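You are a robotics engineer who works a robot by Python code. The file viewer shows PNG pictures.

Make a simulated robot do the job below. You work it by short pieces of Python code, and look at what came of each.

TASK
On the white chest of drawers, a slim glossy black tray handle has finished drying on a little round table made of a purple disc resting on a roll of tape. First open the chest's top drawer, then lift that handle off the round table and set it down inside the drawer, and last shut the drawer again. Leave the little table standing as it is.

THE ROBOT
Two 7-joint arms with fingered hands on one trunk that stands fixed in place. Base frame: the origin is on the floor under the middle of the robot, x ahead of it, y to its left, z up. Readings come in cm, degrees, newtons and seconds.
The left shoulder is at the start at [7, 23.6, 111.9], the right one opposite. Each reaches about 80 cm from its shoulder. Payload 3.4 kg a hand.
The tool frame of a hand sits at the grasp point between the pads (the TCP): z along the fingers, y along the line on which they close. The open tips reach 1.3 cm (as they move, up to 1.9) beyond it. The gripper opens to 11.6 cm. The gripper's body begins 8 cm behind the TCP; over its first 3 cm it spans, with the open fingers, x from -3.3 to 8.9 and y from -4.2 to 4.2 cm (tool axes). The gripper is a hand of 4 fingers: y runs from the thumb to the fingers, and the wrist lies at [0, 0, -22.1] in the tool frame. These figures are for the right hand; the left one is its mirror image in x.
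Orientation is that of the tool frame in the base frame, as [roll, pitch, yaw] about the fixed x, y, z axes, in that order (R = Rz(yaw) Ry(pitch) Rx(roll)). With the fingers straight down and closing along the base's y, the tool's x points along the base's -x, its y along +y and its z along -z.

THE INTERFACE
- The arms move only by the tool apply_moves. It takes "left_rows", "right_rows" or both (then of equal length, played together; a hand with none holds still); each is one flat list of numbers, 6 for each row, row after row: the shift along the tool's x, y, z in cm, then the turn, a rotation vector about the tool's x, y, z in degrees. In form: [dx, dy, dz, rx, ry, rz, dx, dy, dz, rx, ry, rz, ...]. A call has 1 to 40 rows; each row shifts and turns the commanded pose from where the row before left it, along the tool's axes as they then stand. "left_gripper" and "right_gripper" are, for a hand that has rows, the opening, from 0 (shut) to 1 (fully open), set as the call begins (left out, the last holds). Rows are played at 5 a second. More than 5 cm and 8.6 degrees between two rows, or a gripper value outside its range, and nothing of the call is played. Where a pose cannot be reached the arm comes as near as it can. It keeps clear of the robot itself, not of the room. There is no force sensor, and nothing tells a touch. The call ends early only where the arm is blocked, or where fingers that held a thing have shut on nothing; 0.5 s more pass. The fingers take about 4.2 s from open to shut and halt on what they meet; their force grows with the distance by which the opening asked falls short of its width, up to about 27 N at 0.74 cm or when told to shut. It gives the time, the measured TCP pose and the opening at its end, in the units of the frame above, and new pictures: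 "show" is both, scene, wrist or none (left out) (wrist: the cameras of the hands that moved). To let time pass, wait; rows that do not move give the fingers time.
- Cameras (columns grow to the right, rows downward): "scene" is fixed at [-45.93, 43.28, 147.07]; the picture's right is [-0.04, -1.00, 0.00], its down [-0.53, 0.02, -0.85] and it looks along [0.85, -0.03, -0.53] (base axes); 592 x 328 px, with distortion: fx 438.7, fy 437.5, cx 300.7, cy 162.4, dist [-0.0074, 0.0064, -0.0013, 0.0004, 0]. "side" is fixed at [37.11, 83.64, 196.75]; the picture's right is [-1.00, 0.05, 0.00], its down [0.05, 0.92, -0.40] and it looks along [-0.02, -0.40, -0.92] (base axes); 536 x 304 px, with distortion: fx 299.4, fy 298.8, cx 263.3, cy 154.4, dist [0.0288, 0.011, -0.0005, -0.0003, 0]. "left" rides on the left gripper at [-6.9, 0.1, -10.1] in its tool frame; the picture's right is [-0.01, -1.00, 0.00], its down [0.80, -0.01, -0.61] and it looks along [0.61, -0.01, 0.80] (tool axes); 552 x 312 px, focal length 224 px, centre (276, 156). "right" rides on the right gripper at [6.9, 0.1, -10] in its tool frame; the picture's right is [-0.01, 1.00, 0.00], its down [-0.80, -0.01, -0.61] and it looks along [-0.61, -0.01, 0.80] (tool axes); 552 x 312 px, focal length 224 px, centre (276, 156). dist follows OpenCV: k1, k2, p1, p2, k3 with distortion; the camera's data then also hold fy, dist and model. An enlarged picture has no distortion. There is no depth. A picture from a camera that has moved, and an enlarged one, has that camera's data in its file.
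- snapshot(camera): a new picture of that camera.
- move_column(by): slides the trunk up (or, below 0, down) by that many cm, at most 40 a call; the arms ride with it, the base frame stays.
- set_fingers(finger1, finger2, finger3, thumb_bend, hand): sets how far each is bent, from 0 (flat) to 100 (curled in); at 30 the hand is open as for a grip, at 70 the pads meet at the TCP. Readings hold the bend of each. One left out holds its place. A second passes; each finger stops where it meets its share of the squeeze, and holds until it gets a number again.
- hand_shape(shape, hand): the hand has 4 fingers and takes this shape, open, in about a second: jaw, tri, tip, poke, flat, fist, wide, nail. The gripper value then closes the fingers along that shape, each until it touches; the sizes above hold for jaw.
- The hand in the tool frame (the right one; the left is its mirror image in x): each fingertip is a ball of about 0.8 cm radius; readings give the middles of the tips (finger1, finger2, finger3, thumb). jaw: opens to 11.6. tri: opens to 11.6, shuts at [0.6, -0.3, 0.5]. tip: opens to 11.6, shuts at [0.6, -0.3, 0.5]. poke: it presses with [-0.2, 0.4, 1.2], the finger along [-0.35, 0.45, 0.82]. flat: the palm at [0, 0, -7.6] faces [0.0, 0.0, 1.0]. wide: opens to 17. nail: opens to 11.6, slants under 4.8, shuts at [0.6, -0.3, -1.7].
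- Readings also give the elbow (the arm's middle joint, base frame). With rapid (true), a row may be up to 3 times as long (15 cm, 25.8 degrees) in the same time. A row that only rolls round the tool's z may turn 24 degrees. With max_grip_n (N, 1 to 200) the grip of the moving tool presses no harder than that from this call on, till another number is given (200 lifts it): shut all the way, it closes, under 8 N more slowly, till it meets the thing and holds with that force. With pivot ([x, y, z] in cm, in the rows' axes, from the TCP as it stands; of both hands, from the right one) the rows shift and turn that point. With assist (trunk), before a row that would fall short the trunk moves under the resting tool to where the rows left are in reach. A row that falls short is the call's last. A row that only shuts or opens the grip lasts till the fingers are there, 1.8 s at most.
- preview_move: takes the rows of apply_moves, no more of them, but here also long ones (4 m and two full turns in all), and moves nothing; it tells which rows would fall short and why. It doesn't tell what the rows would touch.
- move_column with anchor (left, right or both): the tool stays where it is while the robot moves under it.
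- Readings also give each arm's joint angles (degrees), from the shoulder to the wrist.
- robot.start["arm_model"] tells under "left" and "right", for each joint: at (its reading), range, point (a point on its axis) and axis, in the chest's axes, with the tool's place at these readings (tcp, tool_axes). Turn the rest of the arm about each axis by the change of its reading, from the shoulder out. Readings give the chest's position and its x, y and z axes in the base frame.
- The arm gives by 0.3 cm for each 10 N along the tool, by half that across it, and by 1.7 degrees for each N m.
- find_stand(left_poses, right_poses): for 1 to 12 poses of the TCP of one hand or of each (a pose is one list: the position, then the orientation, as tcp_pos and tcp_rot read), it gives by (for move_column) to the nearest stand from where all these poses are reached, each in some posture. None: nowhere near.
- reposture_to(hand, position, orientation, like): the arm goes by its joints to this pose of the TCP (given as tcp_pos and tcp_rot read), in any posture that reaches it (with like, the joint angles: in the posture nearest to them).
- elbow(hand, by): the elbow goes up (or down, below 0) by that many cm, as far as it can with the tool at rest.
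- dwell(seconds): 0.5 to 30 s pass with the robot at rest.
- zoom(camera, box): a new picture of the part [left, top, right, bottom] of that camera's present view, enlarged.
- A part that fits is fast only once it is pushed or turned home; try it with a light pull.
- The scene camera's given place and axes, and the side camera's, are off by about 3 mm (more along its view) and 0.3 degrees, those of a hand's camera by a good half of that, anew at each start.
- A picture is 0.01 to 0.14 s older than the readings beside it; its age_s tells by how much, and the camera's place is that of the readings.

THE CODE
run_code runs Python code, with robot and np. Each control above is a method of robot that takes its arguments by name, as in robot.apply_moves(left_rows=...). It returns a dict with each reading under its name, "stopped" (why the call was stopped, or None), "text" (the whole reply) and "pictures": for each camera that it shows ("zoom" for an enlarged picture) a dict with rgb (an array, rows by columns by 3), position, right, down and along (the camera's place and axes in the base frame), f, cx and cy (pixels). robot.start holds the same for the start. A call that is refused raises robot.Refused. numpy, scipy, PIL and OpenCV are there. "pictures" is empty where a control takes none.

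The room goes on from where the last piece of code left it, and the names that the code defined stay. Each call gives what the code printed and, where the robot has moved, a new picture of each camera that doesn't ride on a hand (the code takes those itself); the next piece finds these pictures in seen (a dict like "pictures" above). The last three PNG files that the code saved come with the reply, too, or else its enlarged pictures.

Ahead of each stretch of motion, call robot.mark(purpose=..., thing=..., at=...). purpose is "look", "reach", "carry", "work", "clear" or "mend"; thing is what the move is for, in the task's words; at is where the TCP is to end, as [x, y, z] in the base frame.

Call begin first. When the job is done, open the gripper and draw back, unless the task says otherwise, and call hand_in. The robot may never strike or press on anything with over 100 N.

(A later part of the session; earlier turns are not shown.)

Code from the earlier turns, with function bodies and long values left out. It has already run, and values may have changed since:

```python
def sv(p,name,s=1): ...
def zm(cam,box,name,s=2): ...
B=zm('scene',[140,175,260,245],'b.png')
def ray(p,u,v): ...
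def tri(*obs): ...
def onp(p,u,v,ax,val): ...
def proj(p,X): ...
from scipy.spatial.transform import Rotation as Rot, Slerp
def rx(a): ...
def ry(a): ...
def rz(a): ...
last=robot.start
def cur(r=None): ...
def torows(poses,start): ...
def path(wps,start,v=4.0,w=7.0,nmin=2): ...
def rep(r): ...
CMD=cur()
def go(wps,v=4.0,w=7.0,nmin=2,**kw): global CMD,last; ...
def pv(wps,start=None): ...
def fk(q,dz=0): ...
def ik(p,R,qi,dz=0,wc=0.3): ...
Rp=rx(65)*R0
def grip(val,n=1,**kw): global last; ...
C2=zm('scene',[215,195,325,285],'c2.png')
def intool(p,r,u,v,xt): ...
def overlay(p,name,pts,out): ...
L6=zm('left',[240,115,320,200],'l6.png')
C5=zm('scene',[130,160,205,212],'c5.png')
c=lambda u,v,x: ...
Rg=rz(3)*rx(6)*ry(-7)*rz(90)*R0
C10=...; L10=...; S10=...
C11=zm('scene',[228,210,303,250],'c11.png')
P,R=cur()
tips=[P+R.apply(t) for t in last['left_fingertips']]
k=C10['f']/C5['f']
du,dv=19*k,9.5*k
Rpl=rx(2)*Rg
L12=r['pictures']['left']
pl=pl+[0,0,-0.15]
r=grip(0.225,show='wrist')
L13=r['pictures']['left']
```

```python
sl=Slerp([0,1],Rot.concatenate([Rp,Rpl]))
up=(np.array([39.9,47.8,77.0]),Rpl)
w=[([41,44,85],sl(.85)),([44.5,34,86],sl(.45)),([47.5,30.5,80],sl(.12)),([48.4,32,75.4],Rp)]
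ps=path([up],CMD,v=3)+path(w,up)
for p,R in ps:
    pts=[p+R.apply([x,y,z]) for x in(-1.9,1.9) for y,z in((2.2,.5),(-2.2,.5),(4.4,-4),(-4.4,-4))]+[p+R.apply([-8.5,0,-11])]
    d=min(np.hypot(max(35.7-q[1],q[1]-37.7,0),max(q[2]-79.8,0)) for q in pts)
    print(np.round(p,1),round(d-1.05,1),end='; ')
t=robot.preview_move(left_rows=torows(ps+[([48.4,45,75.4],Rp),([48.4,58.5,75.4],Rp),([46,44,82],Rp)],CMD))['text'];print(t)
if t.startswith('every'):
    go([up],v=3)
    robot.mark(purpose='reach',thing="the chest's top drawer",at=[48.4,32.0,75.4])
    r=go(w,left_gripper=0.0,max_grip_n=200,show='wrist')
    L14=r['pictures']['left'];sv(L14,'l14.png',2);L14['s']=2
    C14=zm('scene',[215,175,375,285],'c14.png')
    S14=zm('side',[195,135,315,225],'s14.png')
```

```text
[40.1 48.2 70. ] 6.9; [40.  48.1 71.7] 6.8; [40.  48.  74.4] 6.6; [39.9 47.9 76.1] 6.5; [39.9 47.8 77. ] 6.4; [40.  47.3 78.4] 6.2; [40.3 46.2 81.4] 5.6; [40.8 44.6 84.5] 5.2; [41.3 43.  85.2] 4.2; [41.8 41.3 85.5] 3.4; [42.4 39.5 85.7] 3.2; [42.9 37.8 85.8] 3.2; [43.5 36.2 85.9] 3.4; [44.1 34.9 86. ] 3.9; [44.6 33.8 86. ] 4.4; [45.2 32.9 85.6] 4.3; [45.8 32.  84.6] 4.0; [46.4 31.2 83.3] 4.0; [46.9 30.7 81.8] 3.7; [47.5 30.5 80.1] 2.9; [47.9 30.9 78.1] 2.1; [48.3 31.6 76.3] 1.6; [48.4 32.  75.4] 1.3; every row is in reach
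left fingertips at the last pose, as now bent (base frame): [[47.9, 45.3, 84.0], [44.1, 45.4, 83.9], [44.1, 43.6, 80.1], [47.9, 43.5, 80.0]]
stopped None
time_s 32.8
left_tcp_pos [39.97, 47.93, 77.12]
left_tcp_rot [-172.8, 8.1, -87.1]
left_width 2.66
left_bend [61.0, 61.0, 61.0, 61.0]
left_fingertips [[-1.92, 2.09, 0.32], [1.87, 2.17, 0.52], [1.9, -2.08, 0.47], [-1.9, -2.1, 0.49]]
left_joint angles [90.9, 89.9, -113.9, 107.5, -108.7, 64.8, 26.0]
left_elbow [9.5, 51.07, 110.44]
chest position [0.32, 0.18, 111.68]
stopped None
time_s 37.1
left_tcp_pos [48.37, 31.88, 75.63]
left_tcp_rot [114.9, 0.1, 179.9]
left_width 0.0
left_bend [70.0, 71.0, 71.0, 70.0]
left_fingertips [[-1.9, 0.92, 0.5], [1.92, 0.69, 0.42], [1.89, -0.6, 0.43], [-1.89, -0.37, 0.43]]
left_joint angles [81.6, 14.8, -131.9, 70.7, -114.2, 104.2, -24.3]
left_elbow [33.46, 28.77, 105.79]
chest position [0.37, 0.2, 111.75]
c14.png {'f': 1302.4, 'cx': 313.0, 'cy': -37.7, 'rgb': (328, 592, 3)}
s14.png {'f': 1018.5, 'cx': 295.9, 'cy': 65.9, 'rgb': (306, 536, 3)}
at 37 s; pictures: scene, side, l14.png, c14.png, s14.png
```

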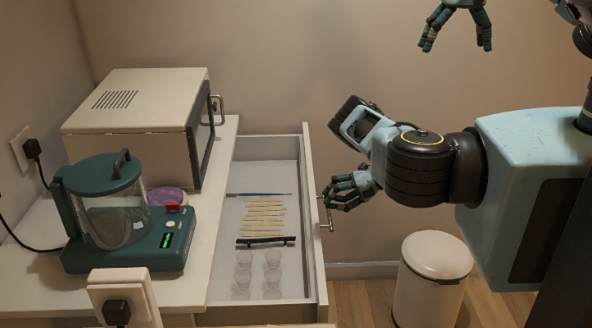

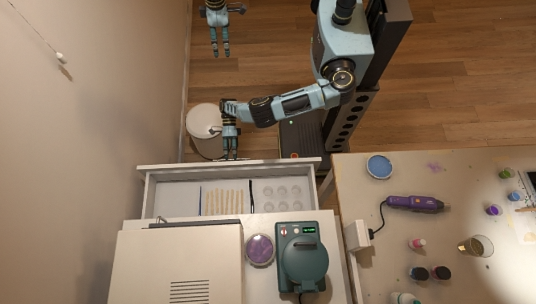

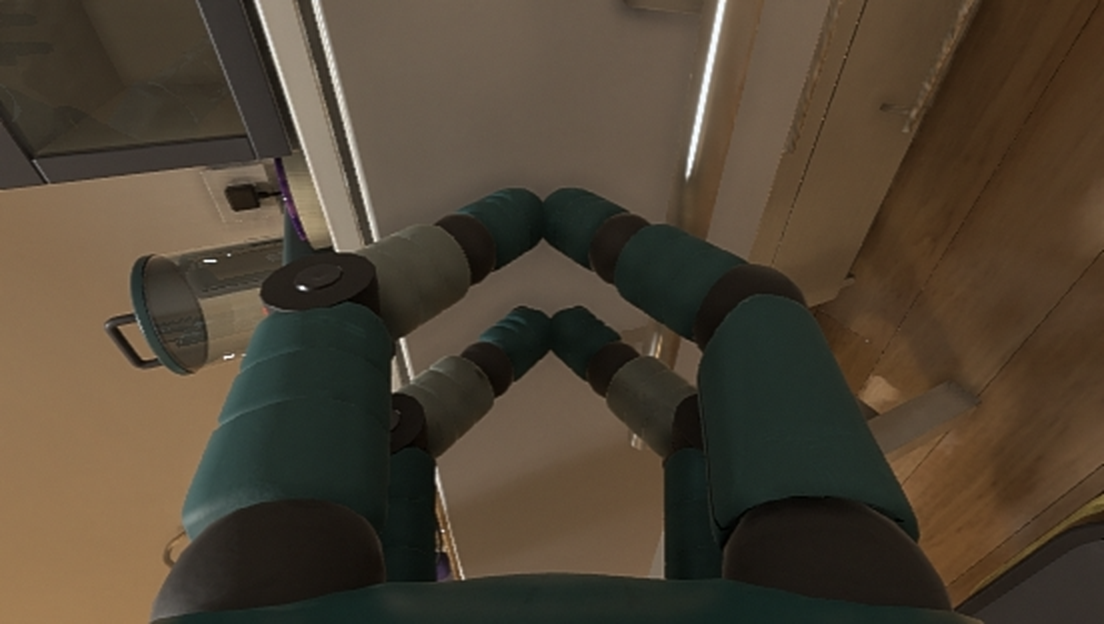

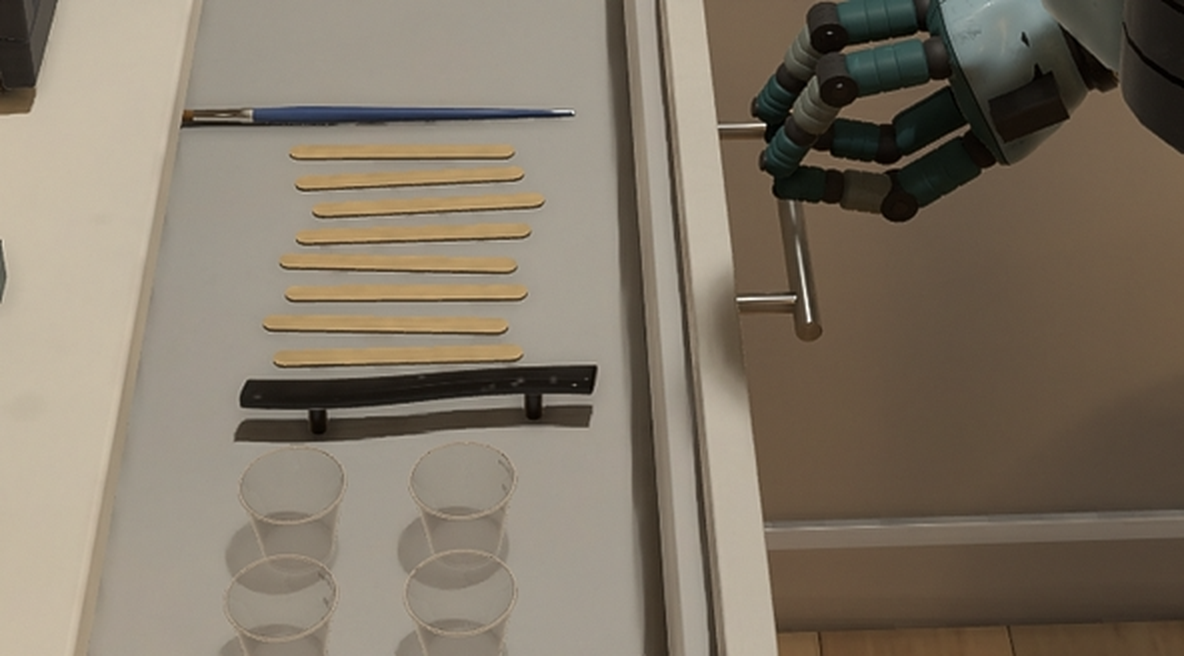

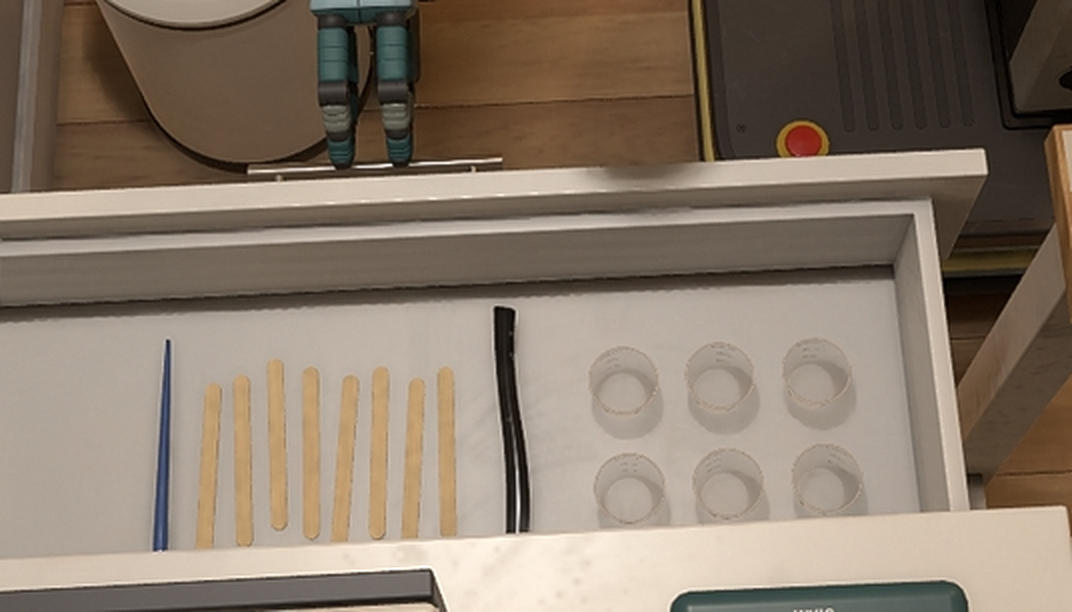

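```python
nail=onp(C14,761,163,0,46.5);print('nail',nail,'bar now',onp(C14,809,330,0,40.2),'bar shut',onp(B,938,543,0,40.2))
yend=31.88+60.35-nail[1]+0.3;print('yend',yend)
assert 57.8<yend<59
steps=np.array([.6,.9,.6,.5,.6,1.0,1.4]+[1.8]*9+[1.5,1.1,.8,.6,.4,.3,.2]);steps*=(yend-32)/steps.sum()
ps=[(np.array([48.4,32+s,75.4]),Rp) for s in np.cumsum(steps)]
robot.mark(purpose='work',thing="the chest's top drawer",at=[48.4,float(yend),75.4])
last=robot.apply_moves(left_rows=torows(ps,CMD),show='wrist');CMD=ps[-1];rep(last)
L15=last['pictures']['left'];sv(L15,'l15.png',2);L15['s']=2
B2=zm('scene',[140,175,260,245],'b2.png')
C15=zm('scene',[190,180,290,328],'c15.png')
```

```text
nail [46.5  34.   76.27] bar now [40.2  32.29 71.94] bar shut [40.2  56.59 71.77]
yend 58.53
stopped None
time_s 42.4
left_tcp_pos [48.38, 58.65, 75.62]
left_tcp_rot [114.9, 0.1, 179.9]
left_width 0.83
left_bend [72.0, 72.0, 72.0, 79.0]
left_fingertips [[-1.88, 0.45, 0.03], [1.93, 0.42, 0.06], [1.88, -0.41, 0.09], [-1.93, -0.54, 0.08]]
left_joint angles [80.4, 46.9, -130.3, 67.7, -136.7, 83.2, -41.7]
left_elbow [26.75, 42.12, 106.42]
chest position [0.31, 0.18, 111.73]
b2.png {'f': 2044.1, 'cx': 765.7, 'cy': -59.1, 'rgb': (328, 592, 3)}
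c15.png {'f': 966.7, 'cx': 430.0, 'cy': -39.0, 'rgb': (328, 592, 3)}
at 43 s; pictures: scene, side, l15.png, b2.png, c15.png
```

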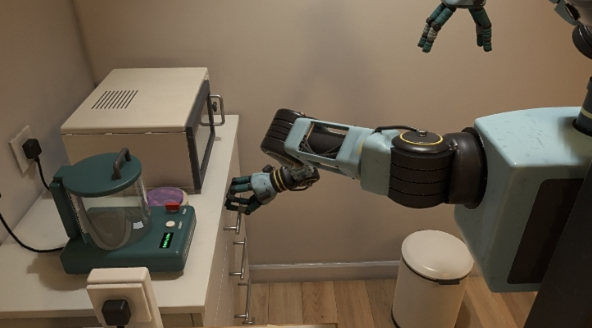

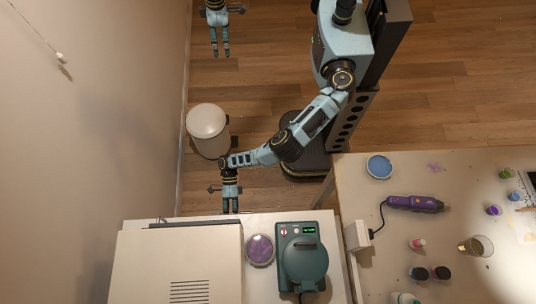

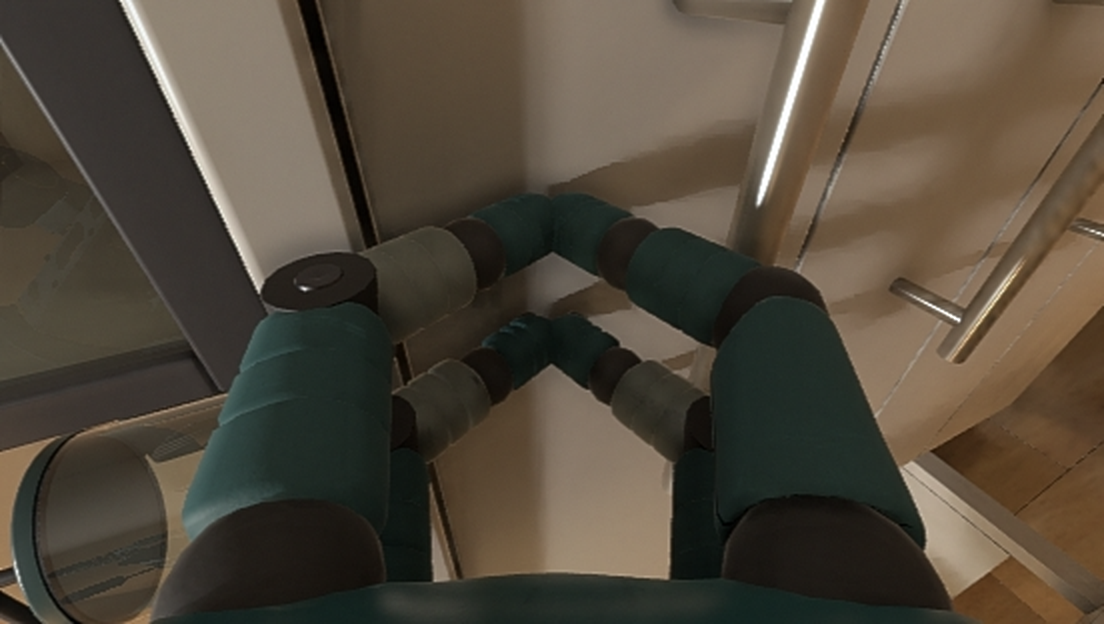

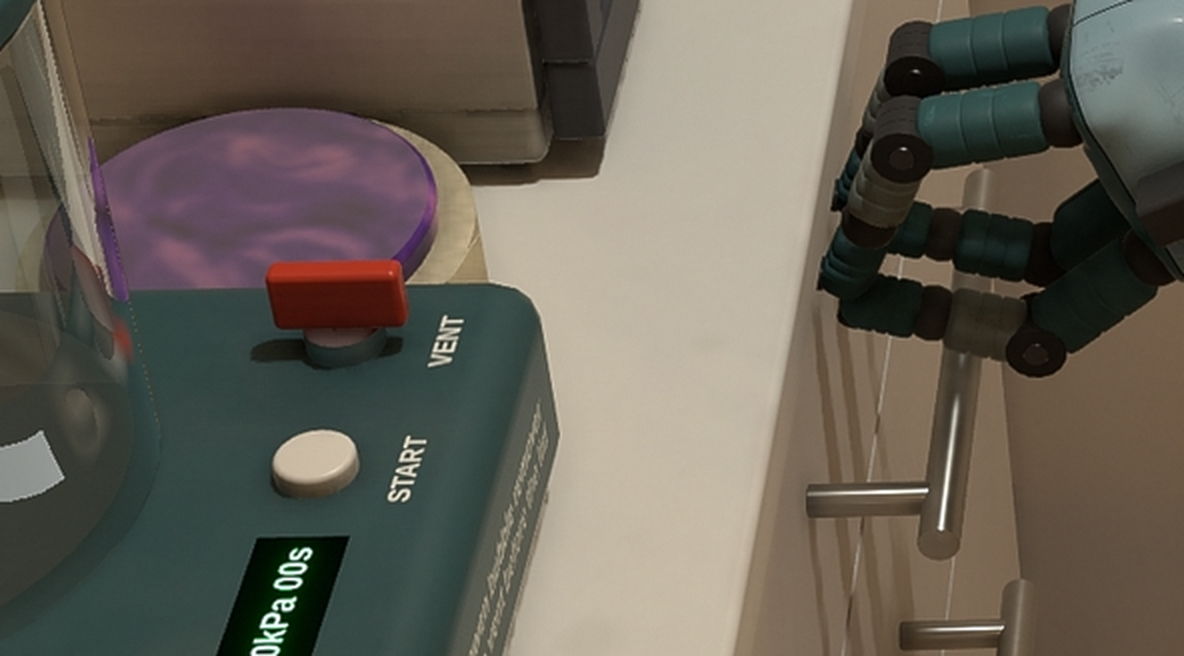

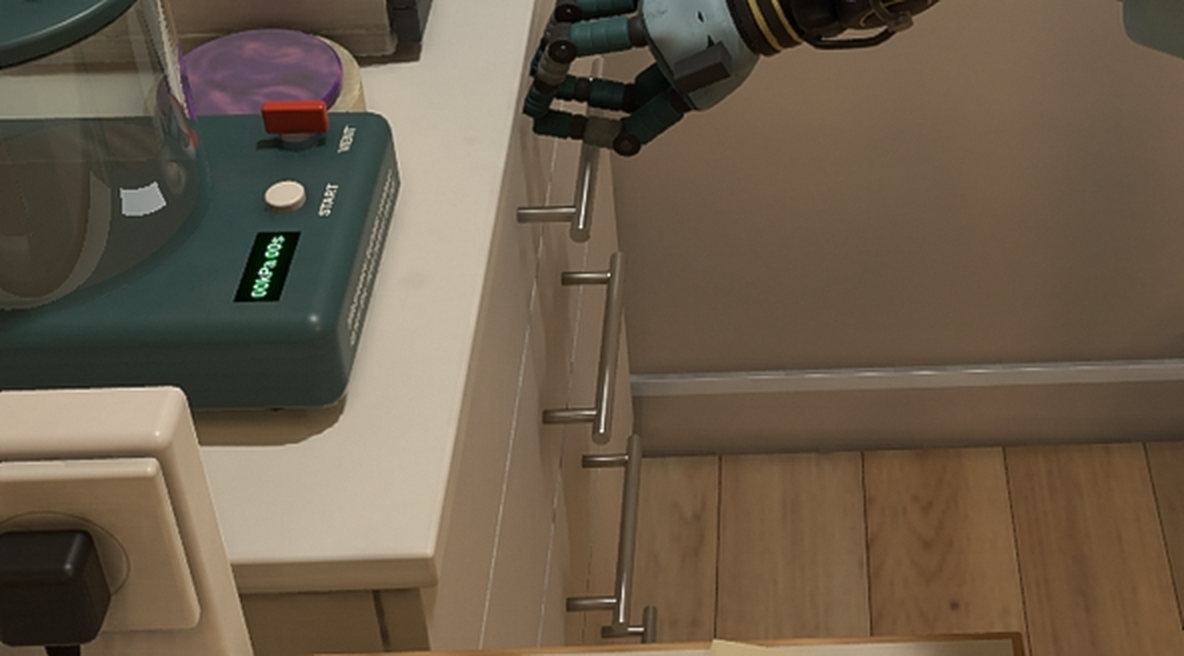

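```python
robot.mark(purpose='clear',thing="the chest's top drawer",at=[46.0,40.0,85.0])
go([([48.2,51.5,78],Rp)],v=3)
go([([46,40,85],Rp)],v=1.2,left_gripper=1.0)
A2=zm('side',[215,200,305,290],'a2.png')
B3=zm('scene',[140,175,260,245],'b3.png')
```

```text
stopped None
time_s 45.2
left_tcp_pos [48.26, 51.5, 78.3]
left_tcp_rot [114.9, 0.1, 179.9]
left_width 1.0
left_bend [73.0, 72.0, 73.0, 69.0]
left_fingertips [[-1.86, 0.47, -0.07], [1.87, 0.53, -0.08], [1.88, -0.41, 0.09], [-1.93, -0.54, 0.08]]
left_joint angles [84.7, 45.5, -128.4, 79.7, -135.1, 95.2, -38.0]
left_elbow [27.57, 41.39, 108.11]
chest position [0.32, 0.15, 111.73]
stopped None
time_s 48.6
left_tcp_pos [45.99, 40.1, 85.27]
left_tcp_rot [114.9, 0.1, 179.9]
left_width 11.56
left_bend [30.0, 30.0, 30.0, 30.0]
left_fingertips [[-1.92, 6.54, 0.57], [1.89, 6.58, 0.49], [1.91, -6.65, 0.47], [-1.87, -6.56, 0.47]]
left_joint angles [91.1, 41.5, -122.1, 97.6, -127.2, 115.5, -31.1]
left_elbow [29.06, 39.98, 110.77]
chest position [0.27, 0.12, 111.69]
a2.png {'f': 1024.9, 'cx': 279.1, 'cy': -156.3, 'rgb': (306, 536, 3)}
b3.png {'f': 2044.1, 'cx': 765.7, 'cy': -59.1, 'rgb': (328, 592, 3)}
at 49 s; pictures: scene, side, a2.png, b3.png
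```

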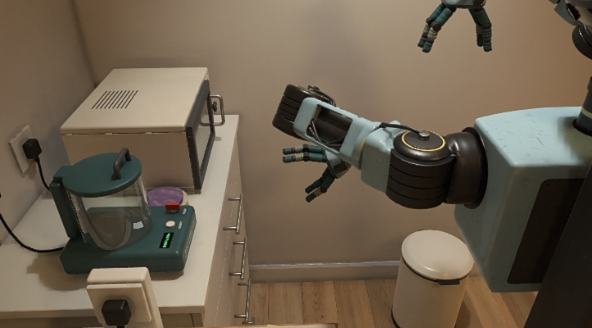

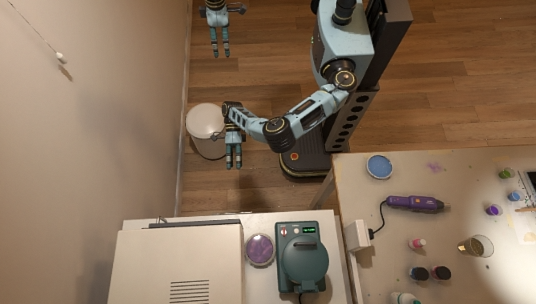

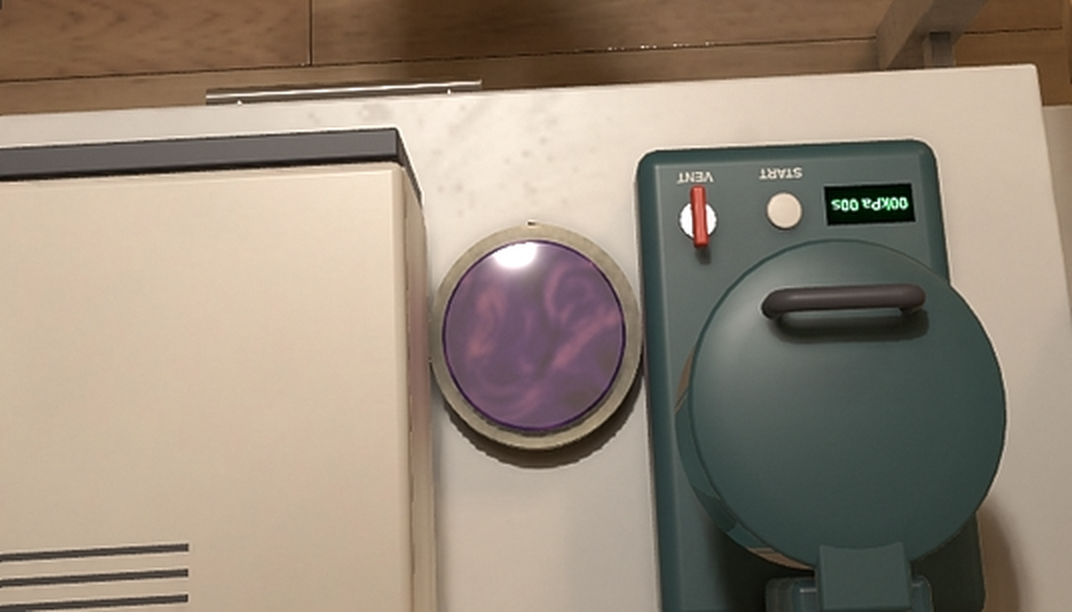

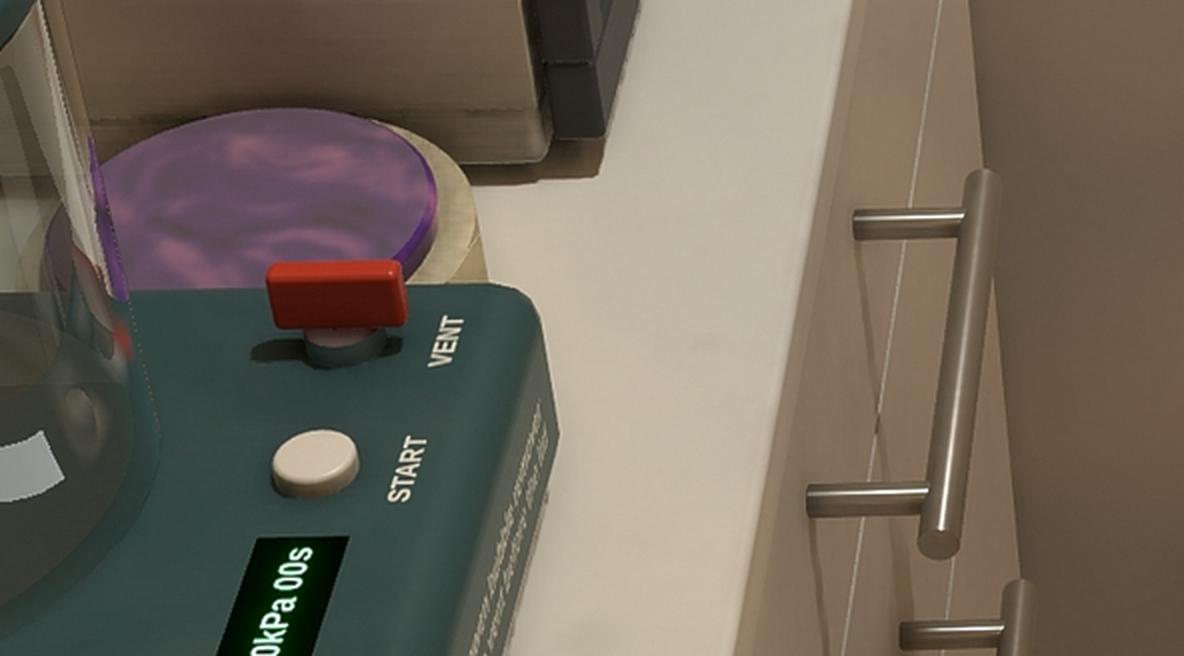

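Request:
hand_in()

```text
Handed in.
```

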